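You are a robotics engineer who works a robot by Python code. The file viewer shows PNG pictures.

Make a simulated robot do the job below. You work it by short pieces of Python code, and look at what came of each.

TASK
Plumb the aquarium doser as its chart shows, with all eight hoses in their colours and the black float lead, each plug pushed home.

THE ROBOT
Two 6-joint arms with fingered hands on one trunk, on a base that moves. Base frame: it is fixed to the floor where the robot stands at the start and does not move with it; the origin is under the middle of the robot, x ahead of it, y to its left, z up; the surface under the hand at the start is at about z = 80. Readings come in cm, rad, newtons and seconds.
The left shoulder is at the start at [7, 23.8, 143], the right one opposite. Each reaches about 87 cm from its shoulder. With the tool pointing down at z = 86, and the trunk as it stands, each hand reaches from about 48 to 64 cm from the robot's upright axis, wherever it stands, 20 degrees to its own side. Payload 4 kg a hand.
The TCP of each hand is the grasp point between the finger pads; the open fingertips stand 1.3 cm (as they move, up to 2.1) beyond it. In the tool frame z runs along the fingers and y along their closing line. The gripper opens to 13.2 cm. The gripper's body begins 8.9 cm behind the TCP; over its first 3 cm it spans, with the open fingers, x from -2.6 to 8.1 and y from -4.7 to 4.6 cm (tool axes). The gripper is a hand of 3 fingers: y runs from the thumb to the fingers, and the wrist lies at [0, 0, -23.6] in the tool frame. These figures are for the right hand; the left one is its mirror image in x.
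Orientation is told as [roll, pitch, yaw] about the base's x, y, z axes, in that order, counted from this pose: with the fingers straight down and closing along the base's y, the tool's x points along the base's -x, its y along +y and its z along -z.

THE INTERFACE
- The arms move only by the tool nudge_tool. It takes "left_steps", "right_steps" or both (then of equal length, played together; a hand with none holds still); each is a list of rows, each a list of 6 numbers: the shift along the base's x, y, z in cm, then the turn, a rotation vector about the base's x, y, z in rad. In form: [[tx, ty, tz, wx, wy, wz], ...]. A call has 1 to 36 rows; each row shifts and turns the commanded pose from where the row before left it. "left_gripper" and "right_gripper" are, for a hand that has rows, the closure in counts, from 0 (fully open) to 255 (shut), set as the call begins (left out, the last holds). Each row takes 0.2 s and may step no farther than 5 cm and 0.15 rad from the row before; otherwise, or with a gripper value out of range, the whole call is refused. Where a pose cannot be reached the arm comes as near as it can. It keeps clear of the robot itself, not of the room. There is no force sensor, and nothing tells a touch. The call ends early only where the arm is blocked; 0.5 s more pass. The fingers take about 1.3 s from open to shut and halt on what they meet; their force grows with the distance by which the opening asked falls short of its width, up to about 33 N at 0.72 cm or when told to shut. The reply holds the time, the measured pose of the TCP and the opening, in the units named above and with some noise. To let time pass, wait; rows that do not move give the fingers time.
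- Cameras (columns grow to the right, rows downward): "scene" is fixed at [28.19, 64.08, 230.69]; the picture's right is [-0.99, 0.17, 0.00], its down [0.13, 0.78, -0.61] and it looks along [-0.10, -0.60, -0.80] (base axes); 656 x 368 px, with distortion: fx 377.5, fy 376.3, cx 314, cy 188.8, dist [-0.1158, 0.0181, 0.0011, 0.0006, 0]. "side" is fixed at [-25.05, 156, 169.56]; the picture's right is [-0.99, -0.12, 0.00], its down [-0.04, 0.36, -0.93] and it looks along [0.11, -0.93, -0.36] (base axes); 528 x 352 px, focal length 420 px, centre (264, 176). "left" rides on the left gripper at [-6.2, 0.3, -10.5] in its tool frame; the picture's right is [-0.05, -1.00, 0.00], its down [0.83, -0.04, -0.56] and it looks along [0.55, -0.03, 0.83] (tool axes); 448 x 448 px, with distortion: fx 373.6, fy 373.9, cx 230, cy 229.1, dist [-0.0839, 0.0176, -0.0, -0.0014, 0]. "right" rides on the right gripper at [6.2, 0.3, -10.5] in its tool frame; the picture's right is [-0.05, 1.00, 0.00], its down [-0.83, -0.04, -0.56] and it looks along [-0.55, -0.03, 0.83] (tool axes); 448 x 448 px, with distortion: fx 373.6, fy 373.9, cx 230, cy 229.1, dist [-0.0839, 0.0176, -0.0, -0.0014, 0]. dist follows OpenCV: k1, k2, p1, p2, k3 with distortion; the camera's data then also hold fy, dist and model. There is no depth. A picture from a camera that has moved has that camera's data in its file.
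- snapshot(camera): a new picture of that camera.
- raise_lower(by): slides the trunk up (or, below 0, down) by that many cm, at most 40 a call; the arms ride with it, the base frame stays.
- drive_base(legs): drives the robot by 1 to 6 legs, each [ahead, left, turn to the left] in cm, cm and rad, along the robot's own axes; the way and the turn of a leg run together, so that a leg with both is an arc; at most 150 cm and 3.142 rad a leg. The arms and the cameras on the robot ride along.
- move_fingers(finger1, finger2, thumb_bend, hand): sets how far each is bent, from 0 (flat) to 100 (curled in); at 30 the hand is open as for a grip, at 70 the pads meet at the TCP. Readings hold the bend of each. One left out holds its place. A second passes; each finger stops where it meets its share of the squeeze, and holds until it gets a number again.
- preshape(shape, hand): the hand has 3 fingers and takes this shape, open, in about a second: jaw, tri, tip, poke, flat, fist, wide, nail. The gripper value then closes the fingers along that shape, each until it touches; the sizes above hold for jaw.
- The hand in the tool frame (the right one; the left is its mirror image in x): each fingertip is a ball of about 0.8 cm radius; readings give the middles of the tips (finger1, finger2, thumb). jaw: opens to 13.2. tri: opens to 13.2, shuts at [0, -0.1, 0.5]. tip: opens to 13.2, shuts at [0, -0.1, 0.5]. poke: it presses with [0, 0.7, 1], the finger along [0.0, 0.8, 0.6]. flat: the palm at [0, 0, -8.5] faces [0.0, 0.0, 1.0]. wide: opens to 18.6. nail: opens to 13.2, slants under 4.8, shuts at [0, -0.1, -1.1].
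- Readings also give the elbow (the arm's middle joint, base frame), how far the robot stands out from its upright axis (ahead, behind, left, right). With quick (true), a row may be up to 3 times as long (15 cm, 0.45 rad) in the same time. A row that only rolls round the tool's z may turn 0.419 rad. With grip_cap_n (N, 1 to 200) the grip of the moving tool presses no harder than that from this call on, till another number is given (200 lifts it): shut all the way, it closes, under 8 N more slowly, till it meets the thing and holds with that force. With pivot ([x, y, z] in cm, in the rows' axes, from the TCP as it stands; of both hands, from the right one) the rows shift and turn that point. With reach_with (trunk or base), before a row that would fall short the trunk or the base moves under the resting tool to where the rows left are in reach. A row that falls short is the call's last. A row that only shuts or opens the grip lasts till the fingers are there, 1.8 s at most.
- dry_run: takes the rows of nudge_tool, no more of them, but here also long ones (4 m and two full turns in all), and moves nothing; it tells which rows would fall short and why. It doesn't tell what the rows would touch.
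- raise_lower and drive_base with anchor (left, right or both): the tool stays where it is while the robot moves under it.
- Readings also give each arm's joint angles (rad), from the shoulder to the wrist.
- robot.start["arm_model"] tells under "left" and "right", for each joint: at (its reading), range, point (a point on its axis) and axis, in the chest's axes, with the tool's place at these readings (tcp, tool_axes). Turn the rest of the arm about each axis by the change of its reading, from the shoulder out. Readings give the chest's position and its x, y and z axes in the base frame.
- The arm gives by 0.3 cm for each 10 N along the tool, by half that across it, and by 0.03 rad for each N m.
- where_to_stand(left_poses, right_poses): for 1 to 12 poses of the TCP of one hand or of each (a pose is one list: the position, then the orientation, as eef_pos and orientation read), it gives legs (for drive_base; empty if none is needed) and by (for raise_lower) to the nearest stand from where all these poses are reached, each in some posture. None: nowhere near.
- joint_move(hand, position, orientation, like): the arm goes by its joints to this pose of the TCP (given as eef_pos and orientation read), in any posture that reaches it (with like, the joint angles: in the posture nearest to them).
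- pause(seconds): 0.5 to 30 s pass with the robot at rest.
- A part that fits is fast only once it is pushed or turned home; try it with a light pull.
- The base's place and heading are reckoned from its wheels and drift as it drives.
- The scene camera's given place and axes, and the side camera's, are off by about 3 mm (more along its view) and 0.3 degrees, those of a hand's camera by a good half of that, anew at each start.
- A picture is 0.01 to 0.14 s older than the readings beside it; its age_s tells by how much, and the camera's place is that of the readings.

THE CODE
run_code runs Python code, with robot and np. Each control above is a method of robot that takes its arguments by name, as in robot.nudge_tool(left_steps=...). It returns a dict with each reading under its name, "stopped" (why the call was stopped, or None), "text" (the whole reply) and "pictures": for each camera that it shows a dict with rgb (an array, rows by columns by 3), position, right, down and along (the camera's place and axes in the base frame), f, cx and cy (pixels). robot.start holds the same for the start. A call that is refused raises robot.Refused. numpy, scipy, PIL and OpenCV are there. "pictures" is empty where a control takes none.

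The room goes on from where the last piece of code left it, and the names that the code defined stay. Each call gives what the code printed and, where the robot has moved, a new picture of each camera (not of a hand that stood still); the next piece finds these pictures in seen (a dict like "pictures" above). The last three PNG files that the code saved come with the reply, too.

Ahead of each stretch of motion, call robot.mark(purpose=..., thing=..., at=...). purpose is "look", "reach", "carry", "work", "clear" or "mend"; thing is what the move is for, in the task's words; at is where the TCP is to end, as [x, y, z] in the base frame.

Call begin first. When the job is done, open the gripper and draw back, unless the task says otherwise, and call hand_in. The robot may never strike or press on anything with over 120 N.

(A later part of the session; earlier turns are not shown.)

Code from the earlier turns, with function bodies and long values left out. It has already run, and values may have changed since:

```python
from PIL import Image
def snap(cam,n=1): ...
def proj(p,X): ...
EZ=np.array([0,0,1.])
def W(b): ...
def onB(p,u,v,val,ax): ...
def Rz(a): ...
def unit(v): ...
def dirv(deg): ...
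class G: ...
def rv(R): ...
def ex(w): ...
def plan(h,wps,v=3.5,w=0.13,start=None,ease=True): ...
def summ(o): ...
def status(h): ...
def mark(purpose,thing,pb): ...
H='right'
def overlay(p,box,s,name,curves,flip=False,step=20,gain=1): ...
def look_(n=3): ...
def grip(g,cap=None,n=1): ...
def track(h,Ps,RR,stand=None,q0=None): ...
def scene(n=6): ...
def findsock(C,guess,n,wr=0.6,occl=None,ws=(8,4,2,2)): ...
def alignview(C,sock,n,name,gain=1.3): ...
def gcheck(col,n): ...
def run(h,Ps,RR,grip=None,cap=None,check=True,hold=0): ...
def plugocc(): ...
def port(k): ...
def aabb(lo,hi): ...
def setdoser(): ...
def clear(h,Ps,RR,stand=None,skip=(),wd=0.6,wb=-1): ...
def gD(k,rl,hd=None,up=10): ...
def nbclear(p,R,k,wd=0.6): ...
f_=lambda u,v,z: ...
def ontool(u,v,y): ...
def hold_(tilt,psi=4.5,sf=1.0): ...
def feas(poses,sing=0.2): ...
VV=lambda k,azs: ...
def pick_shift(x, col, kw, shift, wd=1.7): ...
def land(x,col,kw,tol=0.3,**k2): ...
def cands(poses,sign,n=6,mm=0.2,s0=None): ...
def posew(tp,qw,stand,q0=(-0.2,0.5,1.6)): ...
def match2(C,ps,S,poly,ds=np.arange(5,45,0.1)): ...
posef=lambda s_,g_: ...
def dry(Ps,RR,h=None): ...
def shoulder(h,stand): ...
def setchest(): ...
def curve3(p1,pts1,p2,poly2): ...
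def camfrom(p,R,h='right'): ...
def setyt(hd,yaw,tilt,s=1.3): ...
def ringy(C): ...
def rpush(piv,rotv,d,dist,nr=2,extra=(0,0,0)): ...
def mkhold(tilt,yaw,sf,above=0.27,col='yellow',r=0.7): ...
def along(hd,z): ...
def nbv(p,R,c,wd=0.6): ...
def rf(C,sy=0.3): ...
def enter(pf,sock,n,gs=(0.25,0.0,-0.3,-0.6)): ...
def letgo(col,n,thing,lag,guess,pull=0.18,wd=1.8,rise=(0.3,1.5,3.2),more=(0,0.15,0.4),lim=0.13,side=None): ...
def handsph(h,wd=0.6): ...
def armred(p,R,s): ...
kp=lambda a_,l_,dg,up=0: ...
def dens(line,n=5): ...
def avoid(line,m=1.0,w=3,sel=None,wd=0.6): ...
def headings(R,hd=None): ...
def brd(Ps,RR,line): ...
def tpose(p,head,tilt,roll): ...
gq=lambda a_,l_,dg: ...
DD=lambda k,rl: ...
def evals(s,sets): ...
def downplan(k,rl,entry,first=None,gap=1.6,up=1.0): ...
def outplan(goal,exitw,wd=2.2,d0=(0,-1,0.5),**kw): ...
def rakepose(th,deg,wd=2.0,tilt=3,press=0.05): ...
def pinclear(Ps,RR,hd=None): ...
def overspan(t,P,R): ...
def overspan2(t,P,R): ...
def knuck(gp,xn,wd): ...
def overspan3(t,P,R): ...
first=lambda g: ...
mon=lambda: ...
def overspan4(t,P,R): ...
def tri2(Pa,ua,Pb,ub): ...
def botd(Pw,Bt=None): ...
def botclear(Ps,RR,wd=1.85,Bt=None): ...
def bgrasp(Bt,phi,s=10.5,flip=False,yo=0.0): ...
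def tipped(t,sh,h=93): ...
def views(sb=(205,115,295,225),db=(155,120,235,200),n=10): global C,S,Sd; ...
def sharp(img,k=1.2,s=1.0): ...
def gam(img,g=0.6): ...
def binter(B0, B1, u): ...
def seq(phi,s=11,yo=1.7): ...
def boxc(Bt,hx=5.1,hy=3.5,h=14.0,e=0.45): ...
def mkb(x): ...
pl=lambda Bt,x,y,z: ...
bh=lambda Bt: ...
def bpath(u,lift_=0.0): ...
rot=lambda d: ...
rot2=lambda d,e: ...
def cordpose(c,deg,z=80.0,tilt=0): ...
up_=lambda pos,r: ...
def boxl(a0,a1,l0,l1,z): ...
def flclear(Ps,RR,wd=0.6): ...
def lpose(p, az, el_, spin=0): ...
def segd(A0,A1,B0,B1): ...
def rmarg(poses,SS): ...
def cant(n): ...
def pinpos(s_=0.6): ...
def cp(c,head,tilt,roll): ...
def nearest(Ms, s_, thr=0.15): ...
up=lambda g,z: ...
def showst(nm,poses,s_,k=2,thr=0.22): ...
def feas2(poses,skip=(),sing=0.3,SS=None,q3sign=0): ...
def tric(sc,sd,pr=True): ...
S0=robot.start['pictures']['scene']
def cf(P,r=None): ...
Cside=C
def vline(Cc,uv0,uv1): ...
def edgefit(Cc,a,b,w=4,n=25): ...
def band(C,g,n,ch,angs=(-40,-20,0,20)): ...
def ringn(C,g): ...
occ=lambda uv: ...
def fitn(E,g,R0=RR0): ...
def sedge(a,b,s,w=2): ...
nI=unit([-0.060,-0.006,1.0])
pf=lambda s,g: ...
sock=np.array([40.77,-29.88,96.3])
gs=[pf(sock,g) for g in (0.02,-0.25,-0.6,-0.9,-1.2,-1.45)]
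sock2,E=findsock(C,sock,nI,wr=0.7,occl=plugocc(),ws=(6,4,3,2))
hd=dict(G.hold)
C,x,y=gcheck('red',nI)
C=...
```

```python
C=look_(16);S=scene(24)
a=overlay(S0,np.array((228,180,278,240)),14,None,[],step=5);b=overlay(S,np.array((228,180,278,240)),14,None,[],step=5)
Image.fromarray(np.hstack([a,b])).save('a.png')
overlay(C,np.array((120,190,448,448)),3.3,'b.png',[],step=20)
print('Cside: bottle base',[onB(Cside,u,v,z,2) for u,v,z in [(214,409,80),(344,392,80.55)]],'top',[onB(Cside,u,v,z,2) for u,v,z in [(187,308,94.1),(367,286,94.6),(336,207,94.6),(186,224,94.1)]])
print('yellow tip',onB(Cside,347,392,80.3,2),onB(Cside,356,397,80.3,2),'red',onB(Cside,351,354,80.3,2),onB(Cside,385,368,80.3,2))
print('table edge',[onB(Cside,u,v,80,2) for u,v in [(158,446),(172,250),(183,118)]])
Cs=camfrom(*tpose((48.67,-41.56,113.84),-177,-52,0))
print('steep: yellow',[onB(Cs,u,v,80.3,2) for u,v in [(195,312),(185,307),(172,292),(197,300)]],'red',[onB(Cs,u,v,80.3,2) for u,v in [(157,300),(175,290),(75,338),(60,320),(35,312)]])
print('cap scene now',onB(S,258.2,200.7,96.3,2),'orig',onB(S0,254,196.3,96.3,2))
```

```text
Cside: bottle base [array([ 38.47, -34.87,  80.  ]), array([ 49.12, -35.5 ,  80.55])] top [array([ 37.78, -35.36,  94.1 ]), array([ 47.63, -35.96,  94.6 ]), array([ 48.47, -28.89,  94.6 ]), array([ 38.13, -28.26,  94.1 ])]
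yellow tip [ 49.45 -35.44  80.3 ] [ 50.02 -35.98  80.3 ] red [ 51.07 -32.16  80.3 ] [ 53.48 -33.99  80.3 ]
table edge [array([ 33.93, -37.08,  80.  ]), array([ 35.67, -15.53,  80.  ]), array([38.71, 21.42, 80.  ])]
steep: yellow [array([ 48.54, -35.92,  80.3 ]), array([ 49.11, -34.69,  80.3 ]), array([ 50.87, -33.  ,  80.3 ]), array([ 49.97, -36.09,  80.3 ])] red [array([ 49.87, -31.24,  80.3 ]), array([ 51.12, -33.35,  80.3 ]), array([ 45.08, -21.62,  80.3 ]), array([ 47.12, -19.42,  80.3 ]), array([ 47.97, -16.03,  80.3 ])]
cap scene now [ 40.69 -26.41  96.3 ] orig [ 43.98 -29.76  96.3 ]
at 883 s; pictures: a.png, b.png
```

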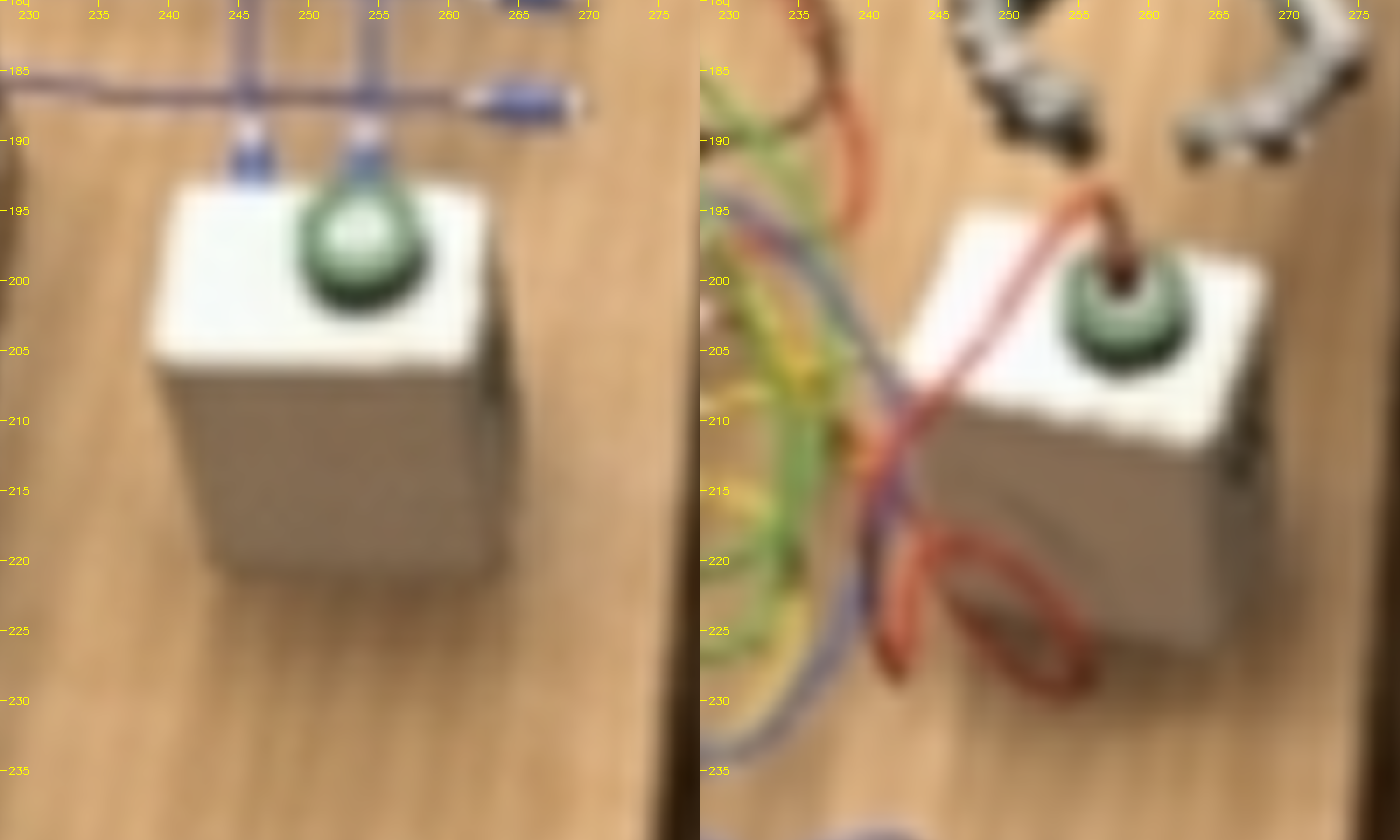

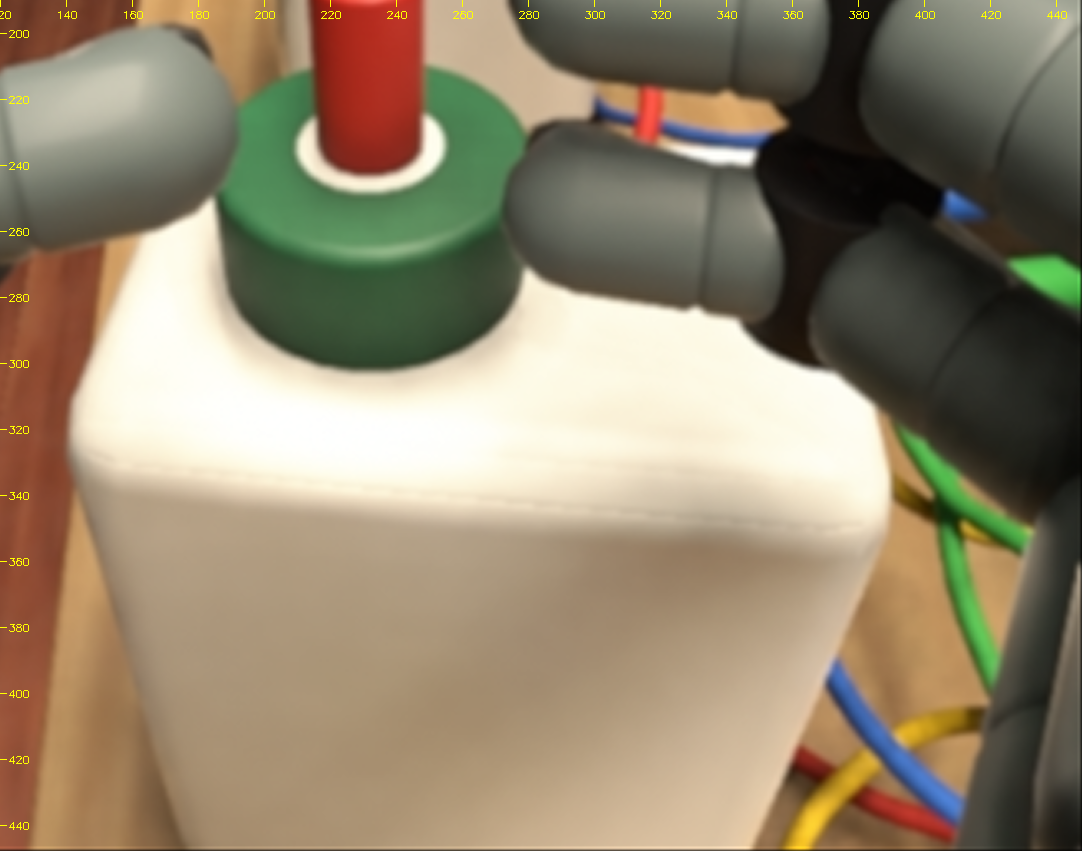

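```python
dd=np.array([0.08,-3.35,0])
orig=np.array([onB(S,u,v,94.2,2) for u,v in [(240.7,192.8),(263,193.7),(262,206.5),(238.5,205.8)]])+dd
now=np.array([onB(S,u,v,z,2) for u,v,z in [(246.5,194.5,94.7),(268.7,199,94.1),(264.5,212.3,94.1),(241.3,207.3,94.7)]])+dd
print('orig top',orig,orig.mean(0),'cap',onB(S,254,196.3,96.3,2)+dd)
print('now top',now,now.mean(0))
for q_ in (orig,now):
    v=(q_[0]-q_[1]+q_[3]-q_[2])/2;w_=(q_[3]-q_[0]+q_[2]-q_[1])/2;print(np.linalg.norm(v),np.degrees(np.arctan2(v[1],v[0])),np.linalg.norm(w_),np.degrees(np.arctan2(w_[1],w_[0])))
print('hand cam top near edge',[onB(C,u,v,z,2) for u,v,z in [(141,322,93.5),(390,345,94.1)]])
redb=np.array([onB(S,u,v,80.3,2) for u,v in [(246,222.5),(249,226.5),(253,229.5),(256,228)]])+dd;print(redb)
print('red hand',onB(C,362,418,80.3,2),onB(C,405,442,80.3,2),'yellow',onB(C,363,446,80.8,2))
import matplotlib
```

```text
orig top [[ 49.5  -35.49  94.2 ]
 [ 39.36 -35.11  94.2 ]
 [ 39.18 -28.14  94.2 ]
 [ 49.59 -28.37  94.2 ]] [ 44.41 -31.78  94.2 ] cap [ 42.86 -32.11  96.3 ]
now top [[ 46.65 -34.21  94.7 ]
 [ 36.57 -32.29  94.1 ]
 [ 37.83 -25.18  94.1 ]
 [ 48.13 -27.25  94.7 ]] [ 42.3  -29.73  94.4 ]
10.281830801348761 -1.6810229854317038 7.046736398801984 90.39868541329787
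10.400729284588712 -11.085155242394478 7.168918719172301 78.97009722333456
hand cam top near edge [array([ 36.6 , -31.77,  93.5 ]), array([ 46.4 , -34.65,  94.1 ])]
[[ 48.22 -28.39  80.3 ]
 [ 46.56 -26.22  80.3 ]
 [ 44.52 -24.63  80.3 ]
 [ 43.21 -25.46  80.3 ]]
red hand [ 50.26 -31.75  80.3 ] [ 52.56 -33.84  80.3 ] yellow [ 49.35 -33.76  80.8 ]
Traceback (most recent call last):
  File "code668", line 12, in <module>
    import matplotlib
ModuleNotFoundError: No module named 'matplotlib'
at 883 s; pictures: none, as the robot has not moved
```

```python
ezb=nI;exb=unit(dirv(-16)-ezb*(dirv(-16)@ezb));eyb=np.cross(ezb,exb);Rb=np.c_[exb,eyb,ezb]
t=np.radians(10);zt=np.cos(t)*eyb-np.sin(t)*ezb;Rg=np.c_[np.cross(exb,zt),exb,zt]
topc=np.array([42.4,-29.8,94.3]);basec=topc-ezb*14.0
pg=topc-ezb*3.2-zt*0.3-G.off
p,R=G.cmd[H];print(pg,basec,np.degrees(rv(Rg@R.T)))
pa=pg+ezb*6.3-zt*1.6
Ps,RR=plan(H,[(pa,Rg)],v=0.5,w=0.03);print(len(Ps),pa)
Ps2,RR2=plan(H,[(pg,Rg)],v=1.6,start=(pa,Rg))
o=track(H,np.vstack([Ps,Ps2]),np.vstack([RR,RR2]));print(summ(o),clear(H,Ps2,RR2,wd=13,skip=('FR','cFR','pI','sp1')))
assert dry(np.vstack([Ps,Ps2]),np.vstack([RR,RR2]))
mark('mend','IRON bottle: set it off its hose',pg)
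run(H,Ps,RR,grip=0);status(H)
C=look_(8)
box=[topc+exb*a*5+eyb*b*3.5 for a,b in [(-1,-1),(1,-1),(1,1),(-1,1),(-1,-1)]]
overlay(C,np.array((0,0,448,448)),2.3,'a.png',[proj(C,W(np.array(box)))] if False else [np.array([proj(C,W(q_)) for q_ in box])],step=40);
```

```text
[ 42.63 -30.04  91.11] [ 43.24 -29.72  80.33] [-4.06  2.   -8.3 ]
7 [ 41.8  -31.59  97.65]
rows 13 minmargin 0.73@12 maxstep 0.05 endq [ 0.09  0.33  1.48  1.74 -1.16 -0.01] elbowz 98 {}
t=884.4 right [ 41.78 -31.46  97.76] err [-0.02  0.14  0.11] [0.002, 0.001, 0.003] w 13.2 q [ 0.06  0.44  1.69  1.77 -1.12  0.19] tips [[1.24, 7.47, 0.52], [-1.19, 7.45, 0.48], [-0.06, -7.58, 0.4]]
at 884 s; pictures: scene, right, side, a.png
```

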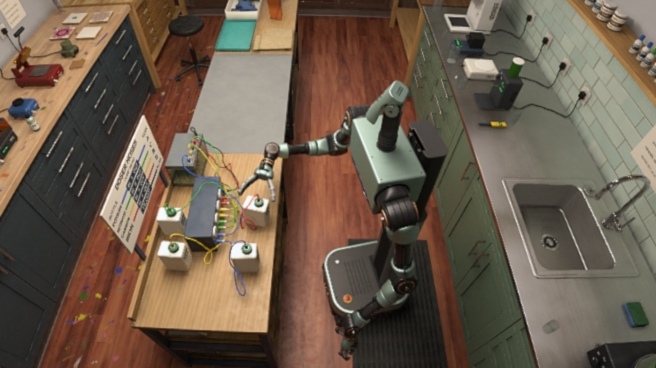

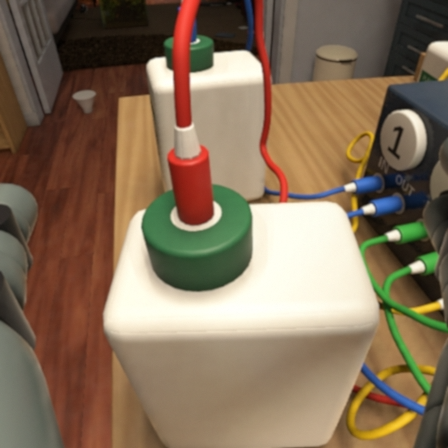

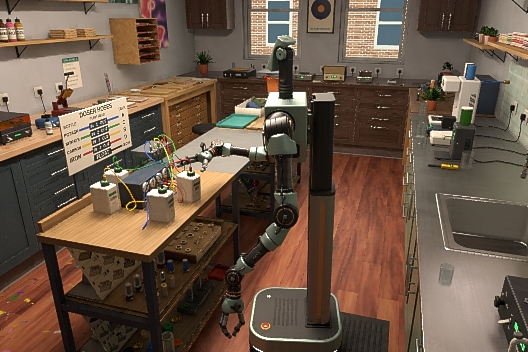

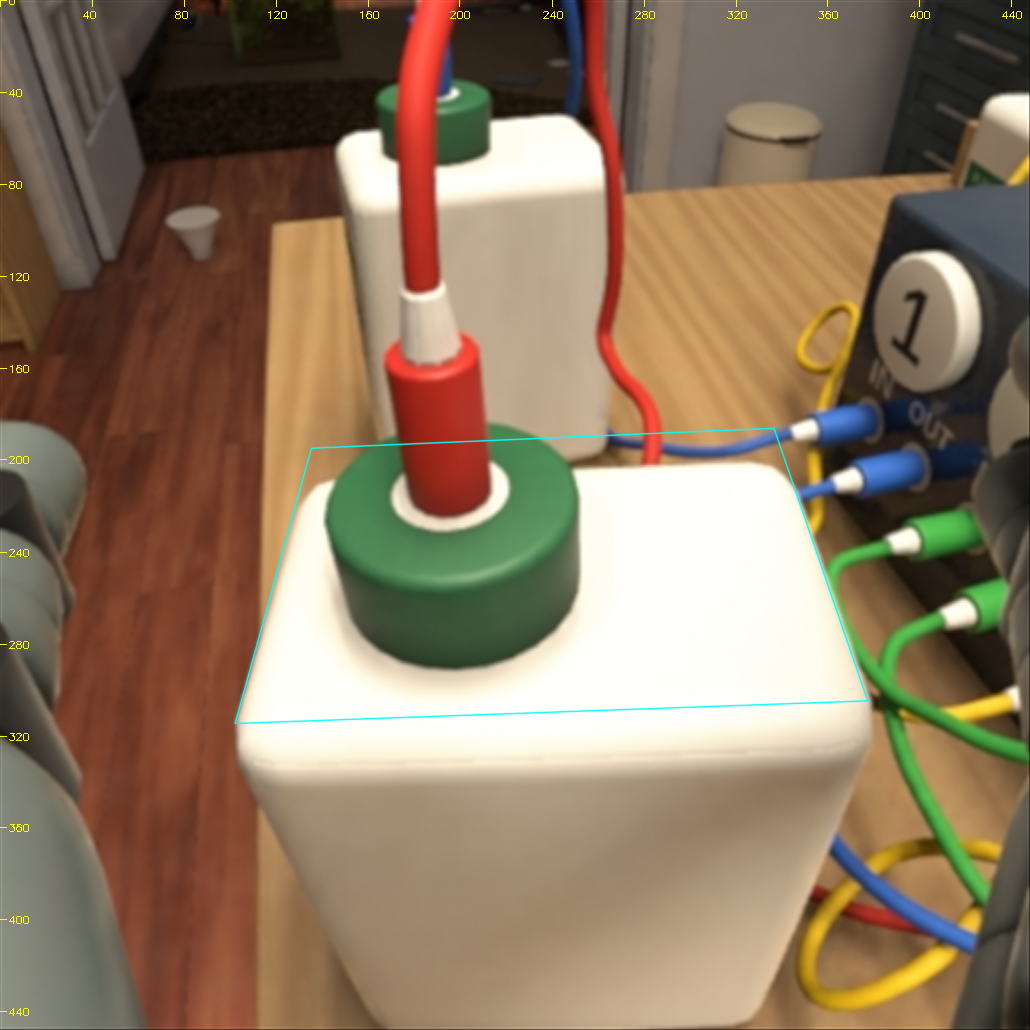

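```python
topc=topc-eyb*0.3;basec=basec-eyb*0.3;pg=pg-zt*0.25
Ps2,RR2=plan(H,[(pg,Rg)],v=1.5)
run(H,Ps2,RR2);status(H)
C=look_(6);im1=overlay(C,np.array((0,0,448,448)),1.6,None,[],step=40)
grip(255,22)
C=look_(6);im2=overlay(C,np.array((0,0,448,448)),1.6,None,[],step=40)
Image.fromarray(np.hstack([im1,im2])).save('a.png')
Sd=snap('side',12);overlay(Sd,np.array((160,145,220,215)),13,'b.png',[],step=5,gain=1.2);
```

```text
t=886.1 right [ 42.53 -30.17  91.18] err [-0.03  0.11  0.03] [0.002, -0.0, -0.001] w 13.2 q [ 0.09  0.33  1.48  1.74 -1.17 -0.01] tips [[1.24, 7.47, 0.52], [-1.19, 7.45, 0.48], [-0.05, -7.5, 0.37]]
t=888.2 right [ 42.52 -30.17  91.17] err [-0.04  0.11  0.02] [0.003, 0.001, -0.002] w 10.2 q [ 0.09  0.33  1.48  1.74 -1.16 -0.  ] tips [[1.21, 5.85, 0.59], [-1.17, 5.79, 0.59], [0.08, -5.85, 0.47]]
at 888 s; pictures: scene, right, side, a.png, b.png
```

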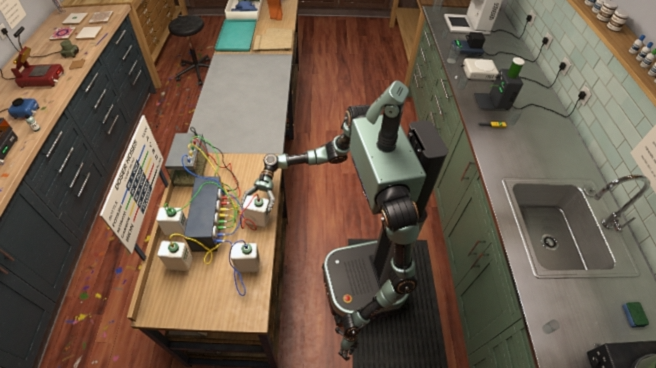

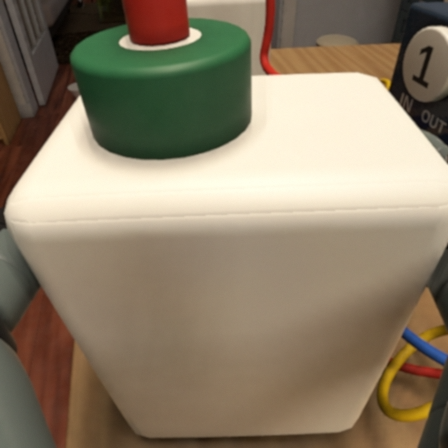

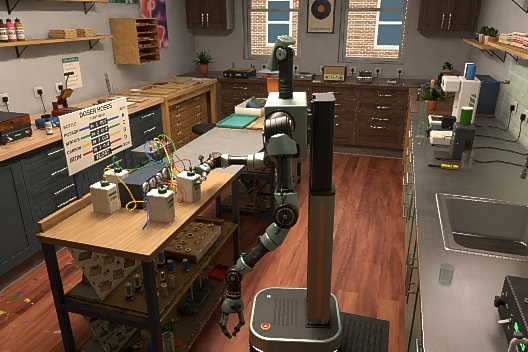

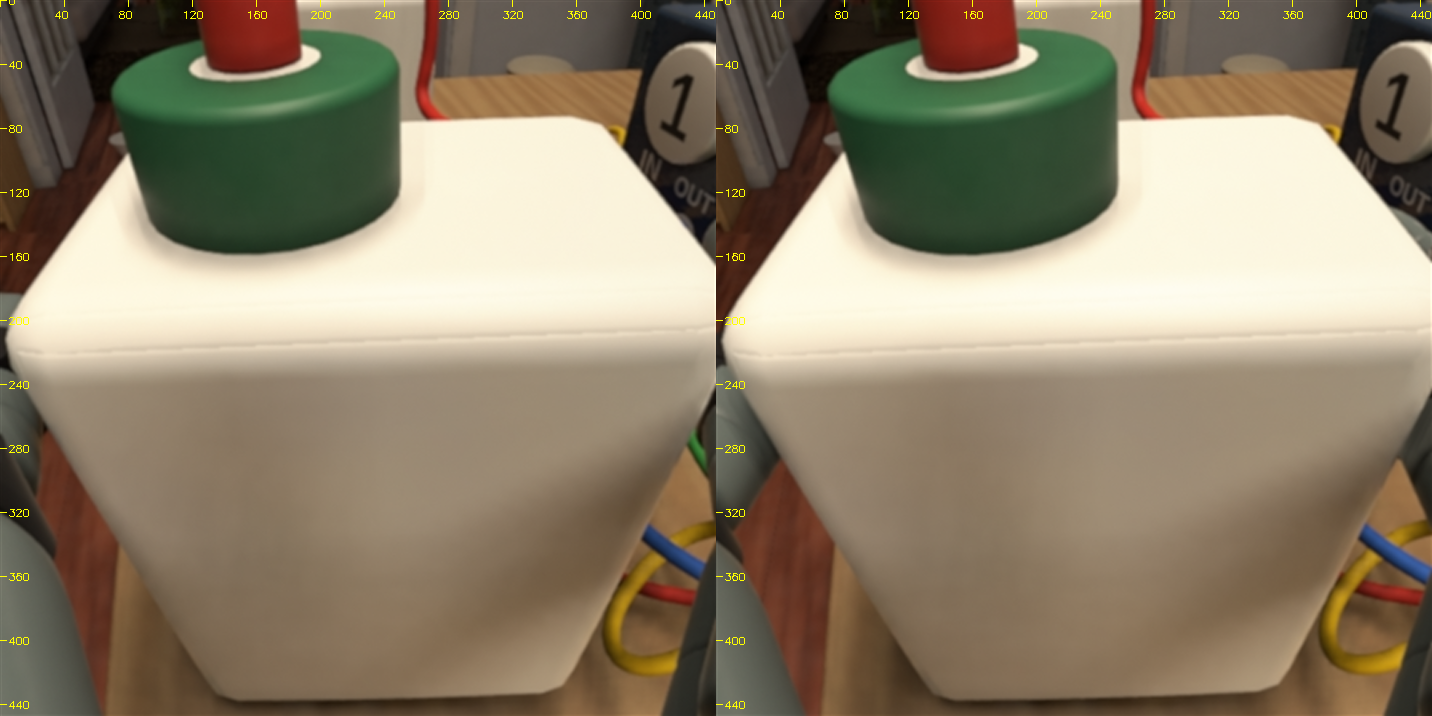

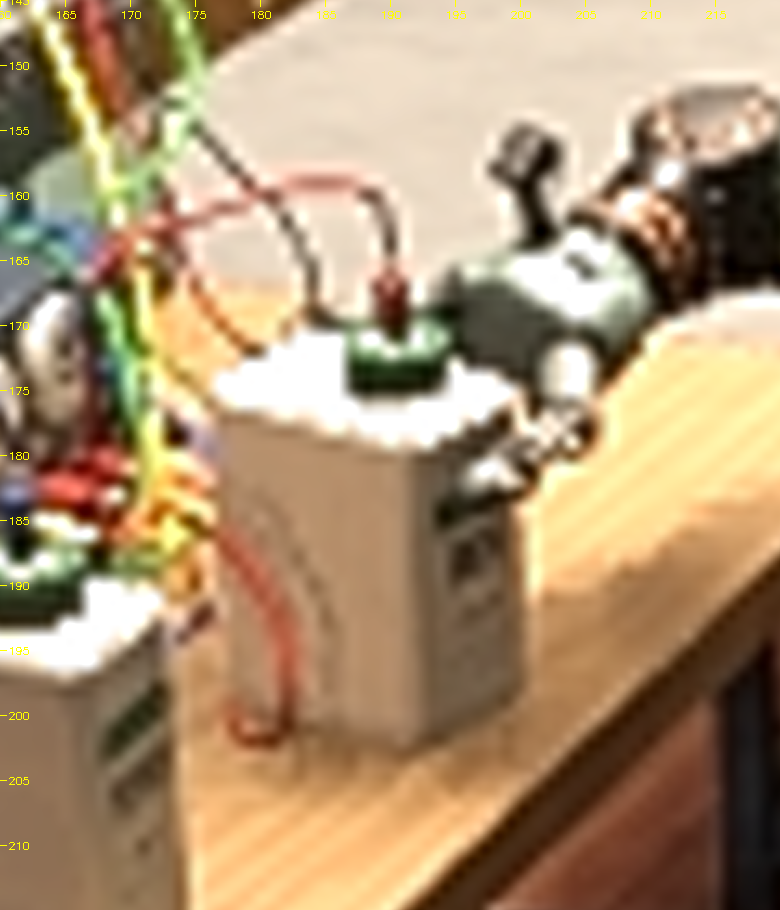

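```python
basec=np.r_[basec[:2],80.28];pgr,Rgr=G.cmd[H]
def bpose_(c,Rn): return np.array(c,float)+Rn@Rb.T@(pgr-basec),Rn@Rb.T@Rgr
Rn=Rz(np.radians(-5.5));Rh=ex(rv(Rn@Rb.T)*0.5)@Rb
tgt=np.array([42.75,-33.7,80.0])
wps=[bpose_(basec+EZ*0.9,Rb),bpose_(np.r_[(basec[:2]+tgt[:2])/2+[-0.25,0],81.3],Rh),bpose_(tgt+EZ*0.8,Rn)]
Ps,RR=plan(H,wps,v=0.7,w=0.04);print(len(Ps),dry(Ps,RR))
mark('mend','IRON bottle: set it off its hose',bpose_(tgt,Rn)[0])
run(H,Ps,RR,hold=1);status(H)
C=look_(8);overlay(C,np.array((0,0,448,448)),2,'a.png',[],step=40)
S=scene(16);Sd=snap('side',12)
Image.fromarray(np.hstack([overlay(Sd,np.array((165,155,215,215)),13,None,[],step=5,gain=1.2),overlay(S,np.array((228,180,278,240)),13,None,[],step=5)])).save('b.png')
```

```text
8 True
t=890.6 right [ 42.75 -33.98  91.61] err [-0.09 -0.08 -0.08] [-0.001, 0.003, 0.002] w 10.1 q [ 0.24  0.41  1.28  1.79 -1.43 -0.02] tips [[1.21, 5.85, 0.59], [-1.17, 5.79, 0.59], [0.08, -5.85, 0.47]]
at 891 s; pictures: scene, right, side, a.png, b.png
```

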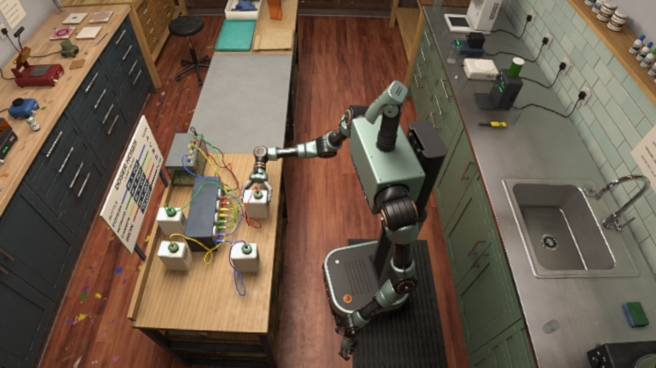

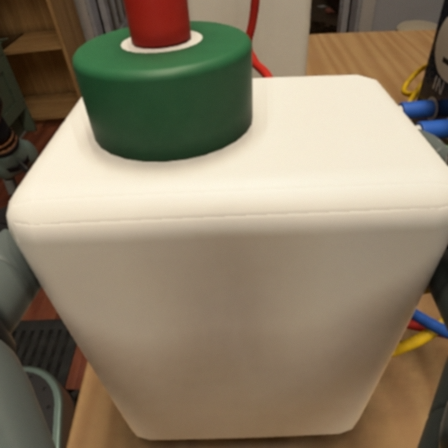

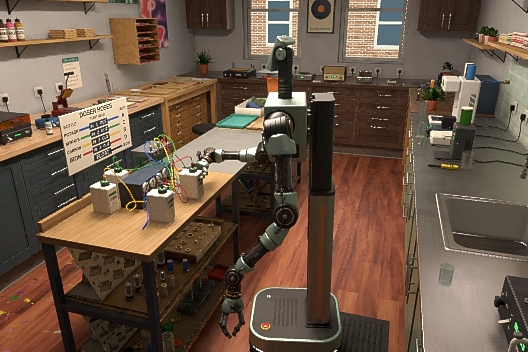

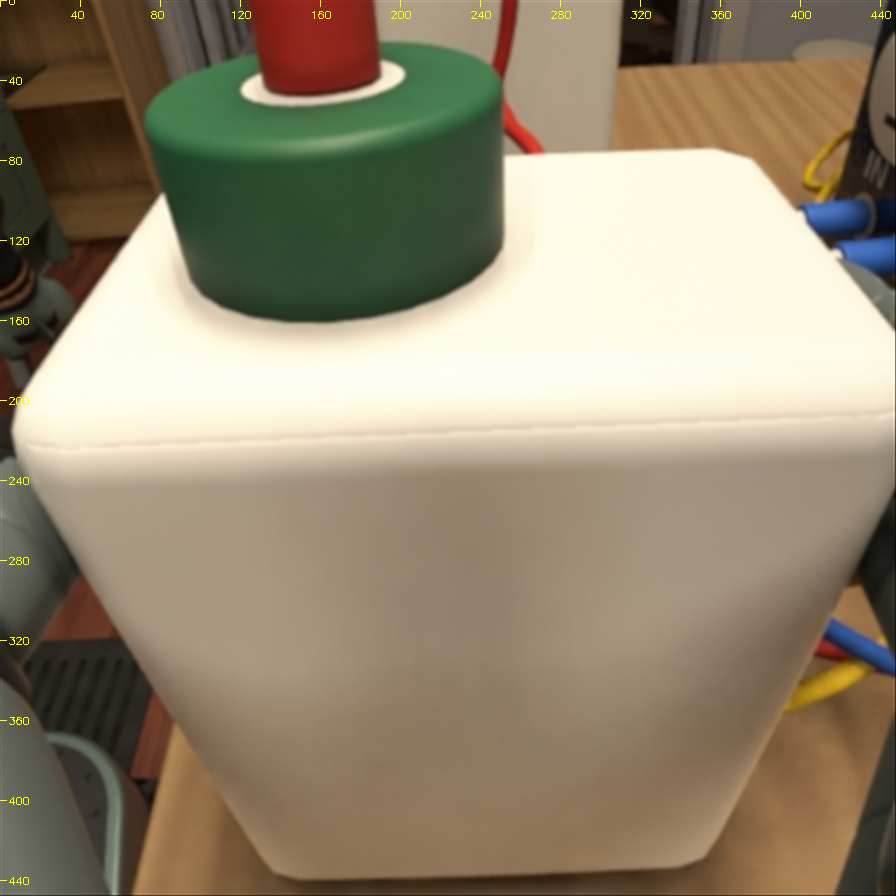

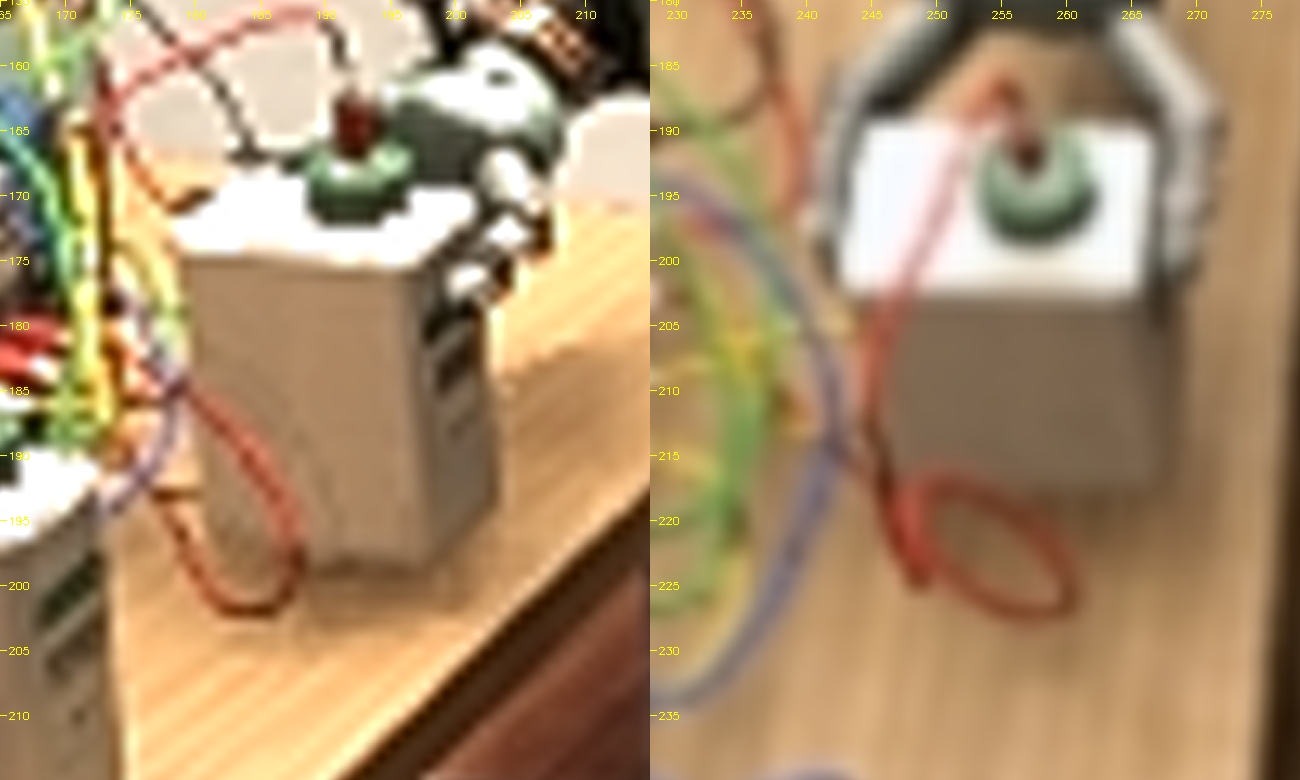

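```python
S=scene(40);Sd=snap('side',40)
fp=np.array([tgt+Rn@np.array([a*5,b*3.5,0]) for a,b in [(-1,-1),(1,-1),(1,1),(-1,1),(-1,-1)]])
# odometry -> fixed-camera frame: matched at the ring, 4.5 deg turn
def o2s(P): return (np.array(P)-[40.77,-29.75,0])@Rz(np.radians(4.5)).T+[40.69,-26.41,0]
def pl(Cm,P): return np.array([proj(Cm,W(q_)) for q_ in o2s(P)])
cs=lambda Cm:[pl(Cm,fp),pl(Cm,fp+[0,0,14.7])]
Image.fromarray(np.hstack([overlay(Sd,np.array((170,165,208,208)),18,None,cs(Sd),step=5,gain=1.3),overlay(S,np.array((233,187,271,230)),18,None,cs(S),step=5,gain=1.2)])).save('b.png')
Image.fromarray(np.hstack([overlay(Sd,np.array((170,165,208,208)),18,None,[],step=5,gain=1.3),overlay(S,np.array((233,187,271,230)),18,None,[],step=5,gain=1.2)])).save('a.png')
print(o2s(fp))
print([onB(S,u,v,80.3,2) for u,v in [(243,214.3),(245,217),(249.3,223),(253,226)]])
print([onB(Sd,u,v,80.3,2) for u,v in [(177.3,193),(178.7,196.3),(180,199),(182,201.5)]])
```

```text
[[ 37.91 -33.6   80.  ]
 [ 47.91 -33.78  80.  ]
 [ 48.03 -26.78  80.  ]
 [ 38.04 -26.61  80.  ]
 [ 37.91 -33.6   80.  ]]
[array([ 50.1 , -29.61,  80.3 ]), array([ 48.97, -28.1 ,  80.3 ]), array([ 46.55, -24.79,  80.3 ]), array([ 44.64, -23.17,  80.3 ])]
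[array([ 52.71, -33.49,  80.3 ]), array([ 49.93, -29.82,  80.3 ]), array([ 47.65, -26.93,  80.3 ]), array([ 45.21, -24.45,  80.3 ])]
at 891 s; pictures: b.png, a.png
```

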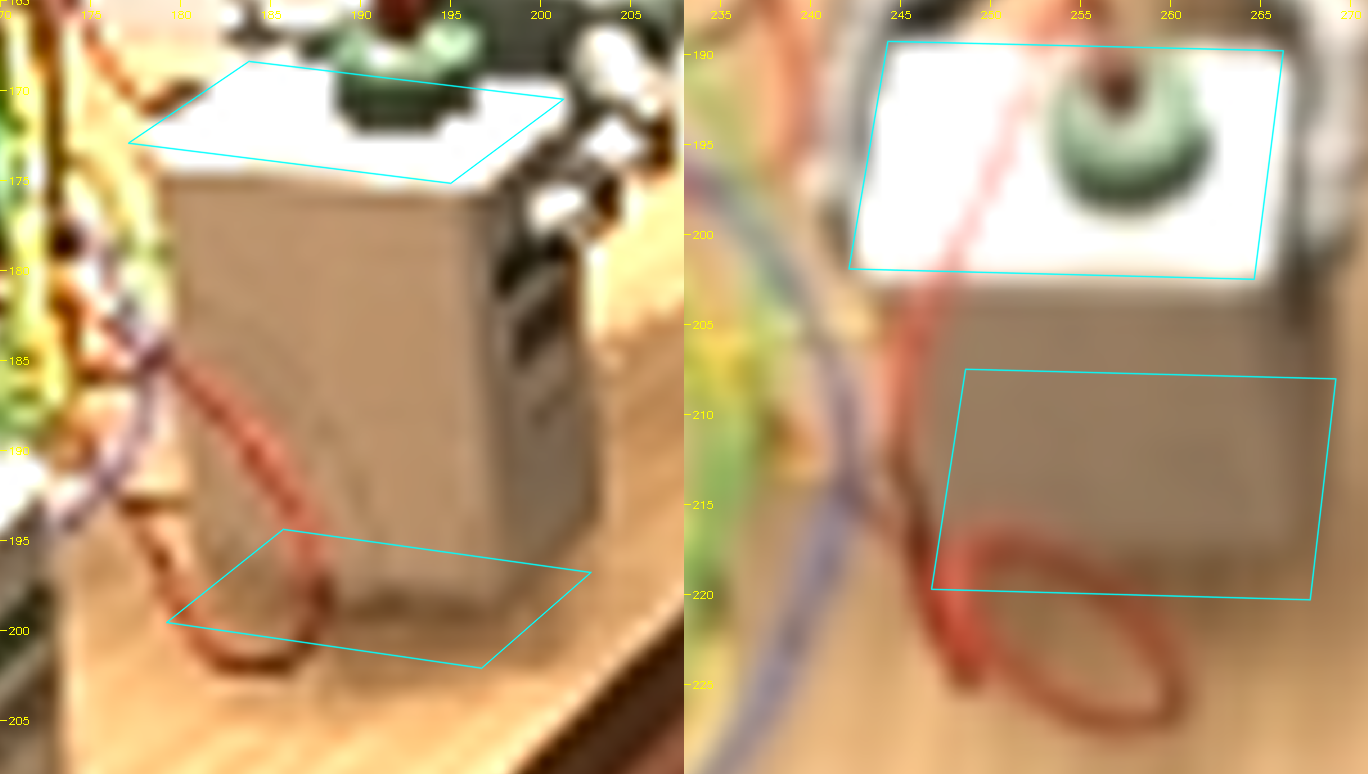

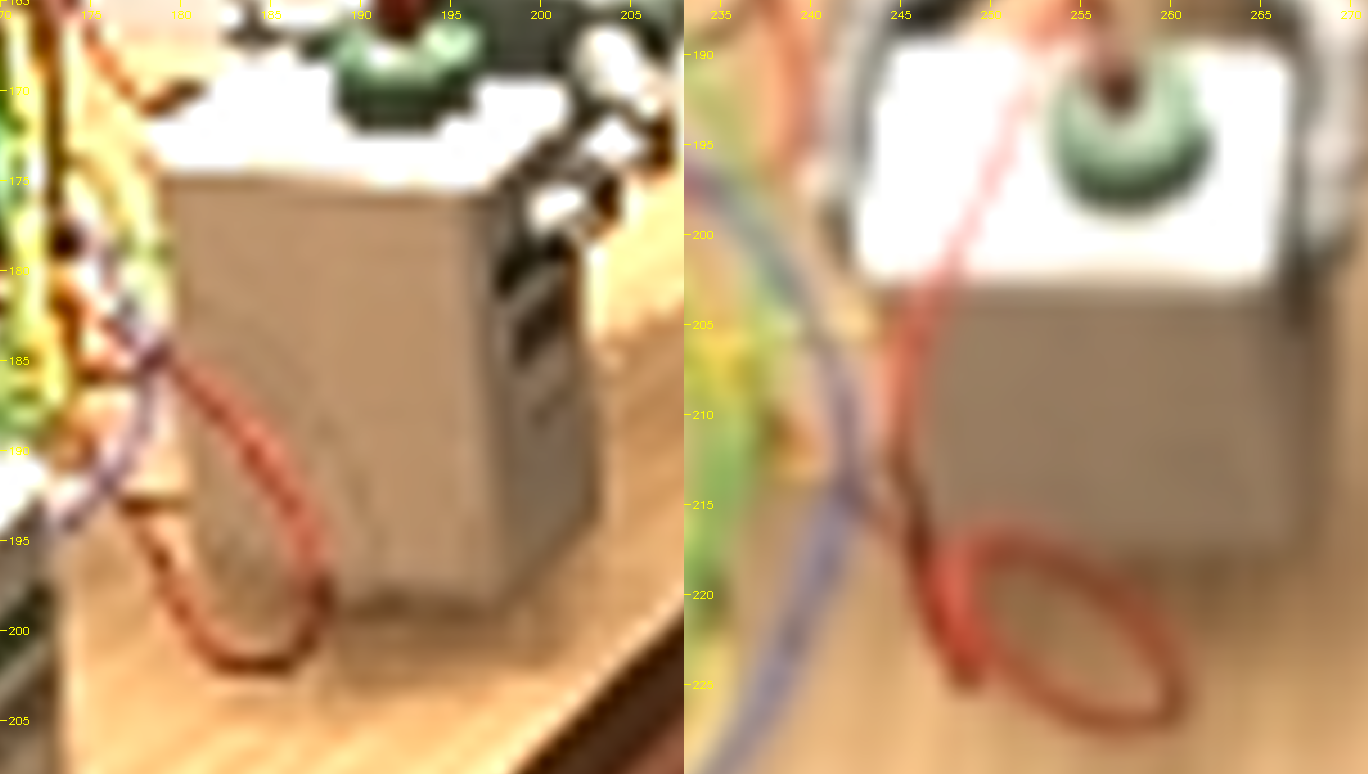

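```python
tgt=np.array([42.1,-34.65,80.0])
Ps,RR=plan(H,[bpose_(tgt+EZ*0.7,Rn)],v=0.5,w=0.04)
run(H,Ps,RR,hold=1);status(H)
S=scene(40);Sd=snap('side',40)
Image.fromarray(np.hstack([overlay(Sd,np.array((170,165,208,208)),18,None,[],step=5,gain=1.3),overlay(S,np.array((233,187,271,230)),18,None,[],step=5,gain=1.2)])).save('a.png')
```

```text
t=892.0 right [ 42.09 -34.8   91.56] err [-0.11  0.05 -0.03] [-0.001, 0.003, 0.002] w 10.1 q [ 0.22  0.43  1.3   1.82 -1.43 -0.02] tips [[1.21, 5.85, 0.59], [-1.17, 5.79, 0.59], [0.08, -5.85, 0.47]]
at 892 s; pictures: scene, right, side, a.png
```

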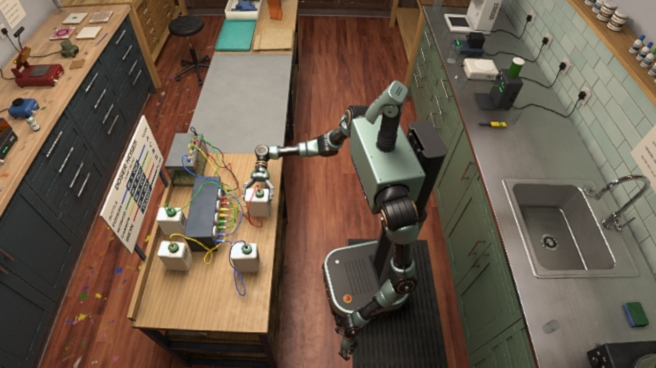

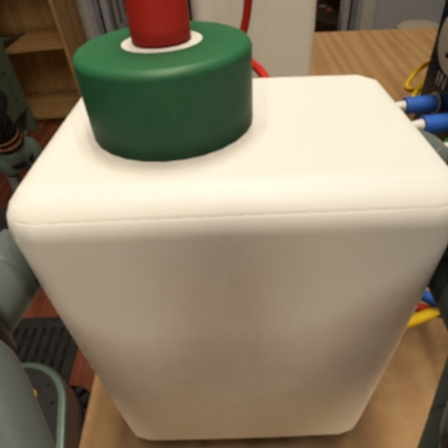

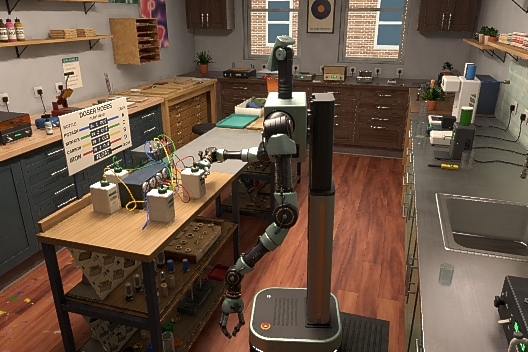

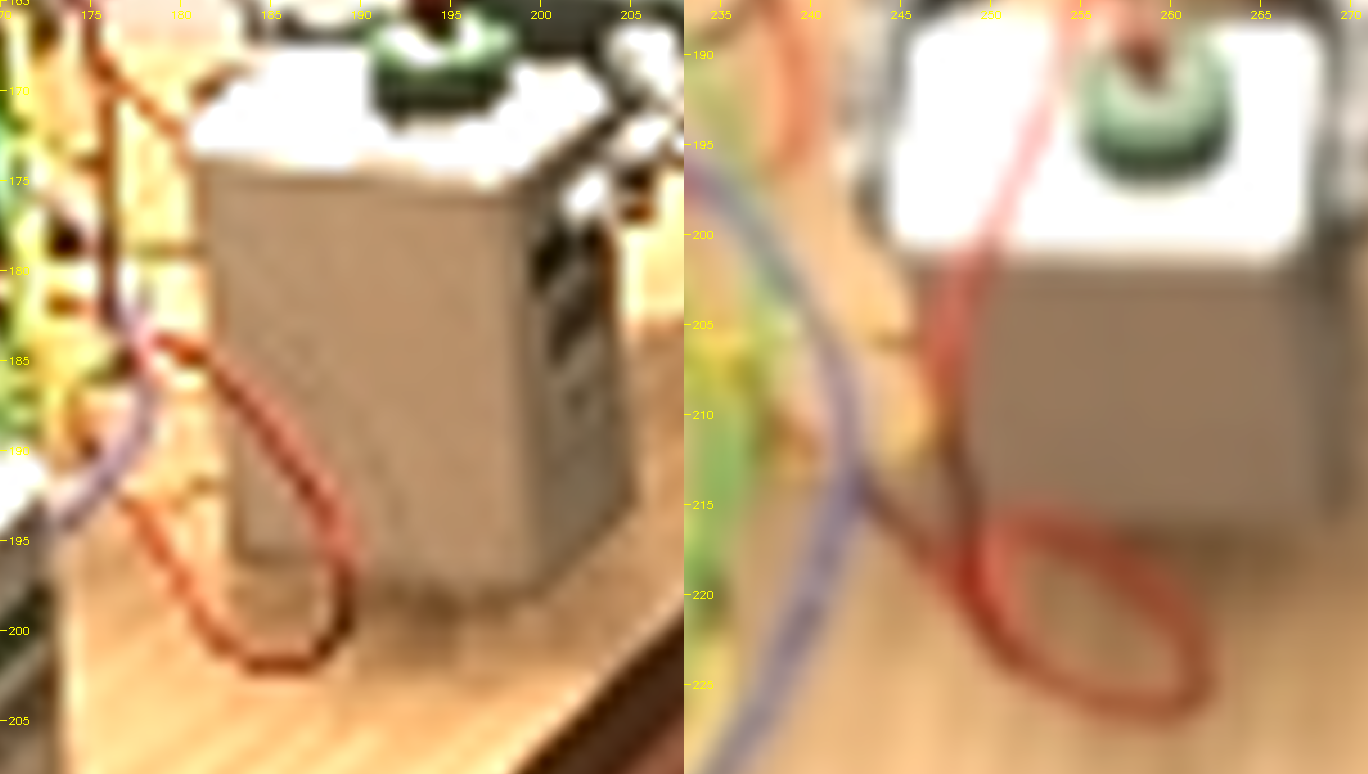

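```python
gs=[bpose_(tgt+EZ*h_,Rn) for h_ in (0.4,0.15,0.0,-0.12)]
run(H,np.array([g[0] for g in gs]),np.array([g[1] for g in gs]),hold=1);status(H)
C1=look_(6)
p,R=G.cmd[H]
mark('clear','IRON bottle',p-R[:,2]*9+EZ*11)
run(H,np.array([p+EZ*0.04]*4),np.array([R]*4),grip=0,cap=200);status(H)
C=look_(6)
Image.fromarray(np.hstack([overlay(C1,np.array((0,0,448,448)),1.6,None,[],step=40),overlay(C,np.array((0,0,448,448)),1.6,None,[],step=40)])).save('b.png')
S=scene(20);Sd=snap('side',20)
Image.fromarray(np.hstack([overlay(Sd,np.array((170,165,208,208)),18,None,[],step=5,gain=1.3),overlay(S,np.array((233,187,271,230)),18,None,[],step=5,gain=1.2)])).save('a.png')
```

```text
t=893.1 right [ 42.04 -34.84  91.07] err [-0.15  0.01  0.3 ] [0.006, -0.007, 0.003] w 10.1 q [ 0.23  0.42  1.27  1.82 -1.44 -0.05] tips [[1.21, 5.85, 0.59], [-1.17, 5.79, 0.59], [0.08, -5.85, 0.47]]
t=895.1 right [ 42.15 -34.78  90.84] err [-0.04  0.07  0.03] [0.001, 0.002, 0.004] w 13.13 q [ 0.23  0.42  1.26  1.81 -1.44 -0.05] tips [[1.29, 7.42, 0.52], [-1.26, 7.35, 0.56], [0.03, -7.51, 0.35]]
at 895 s; pictures: scene, right, side, b.png, a.png
```

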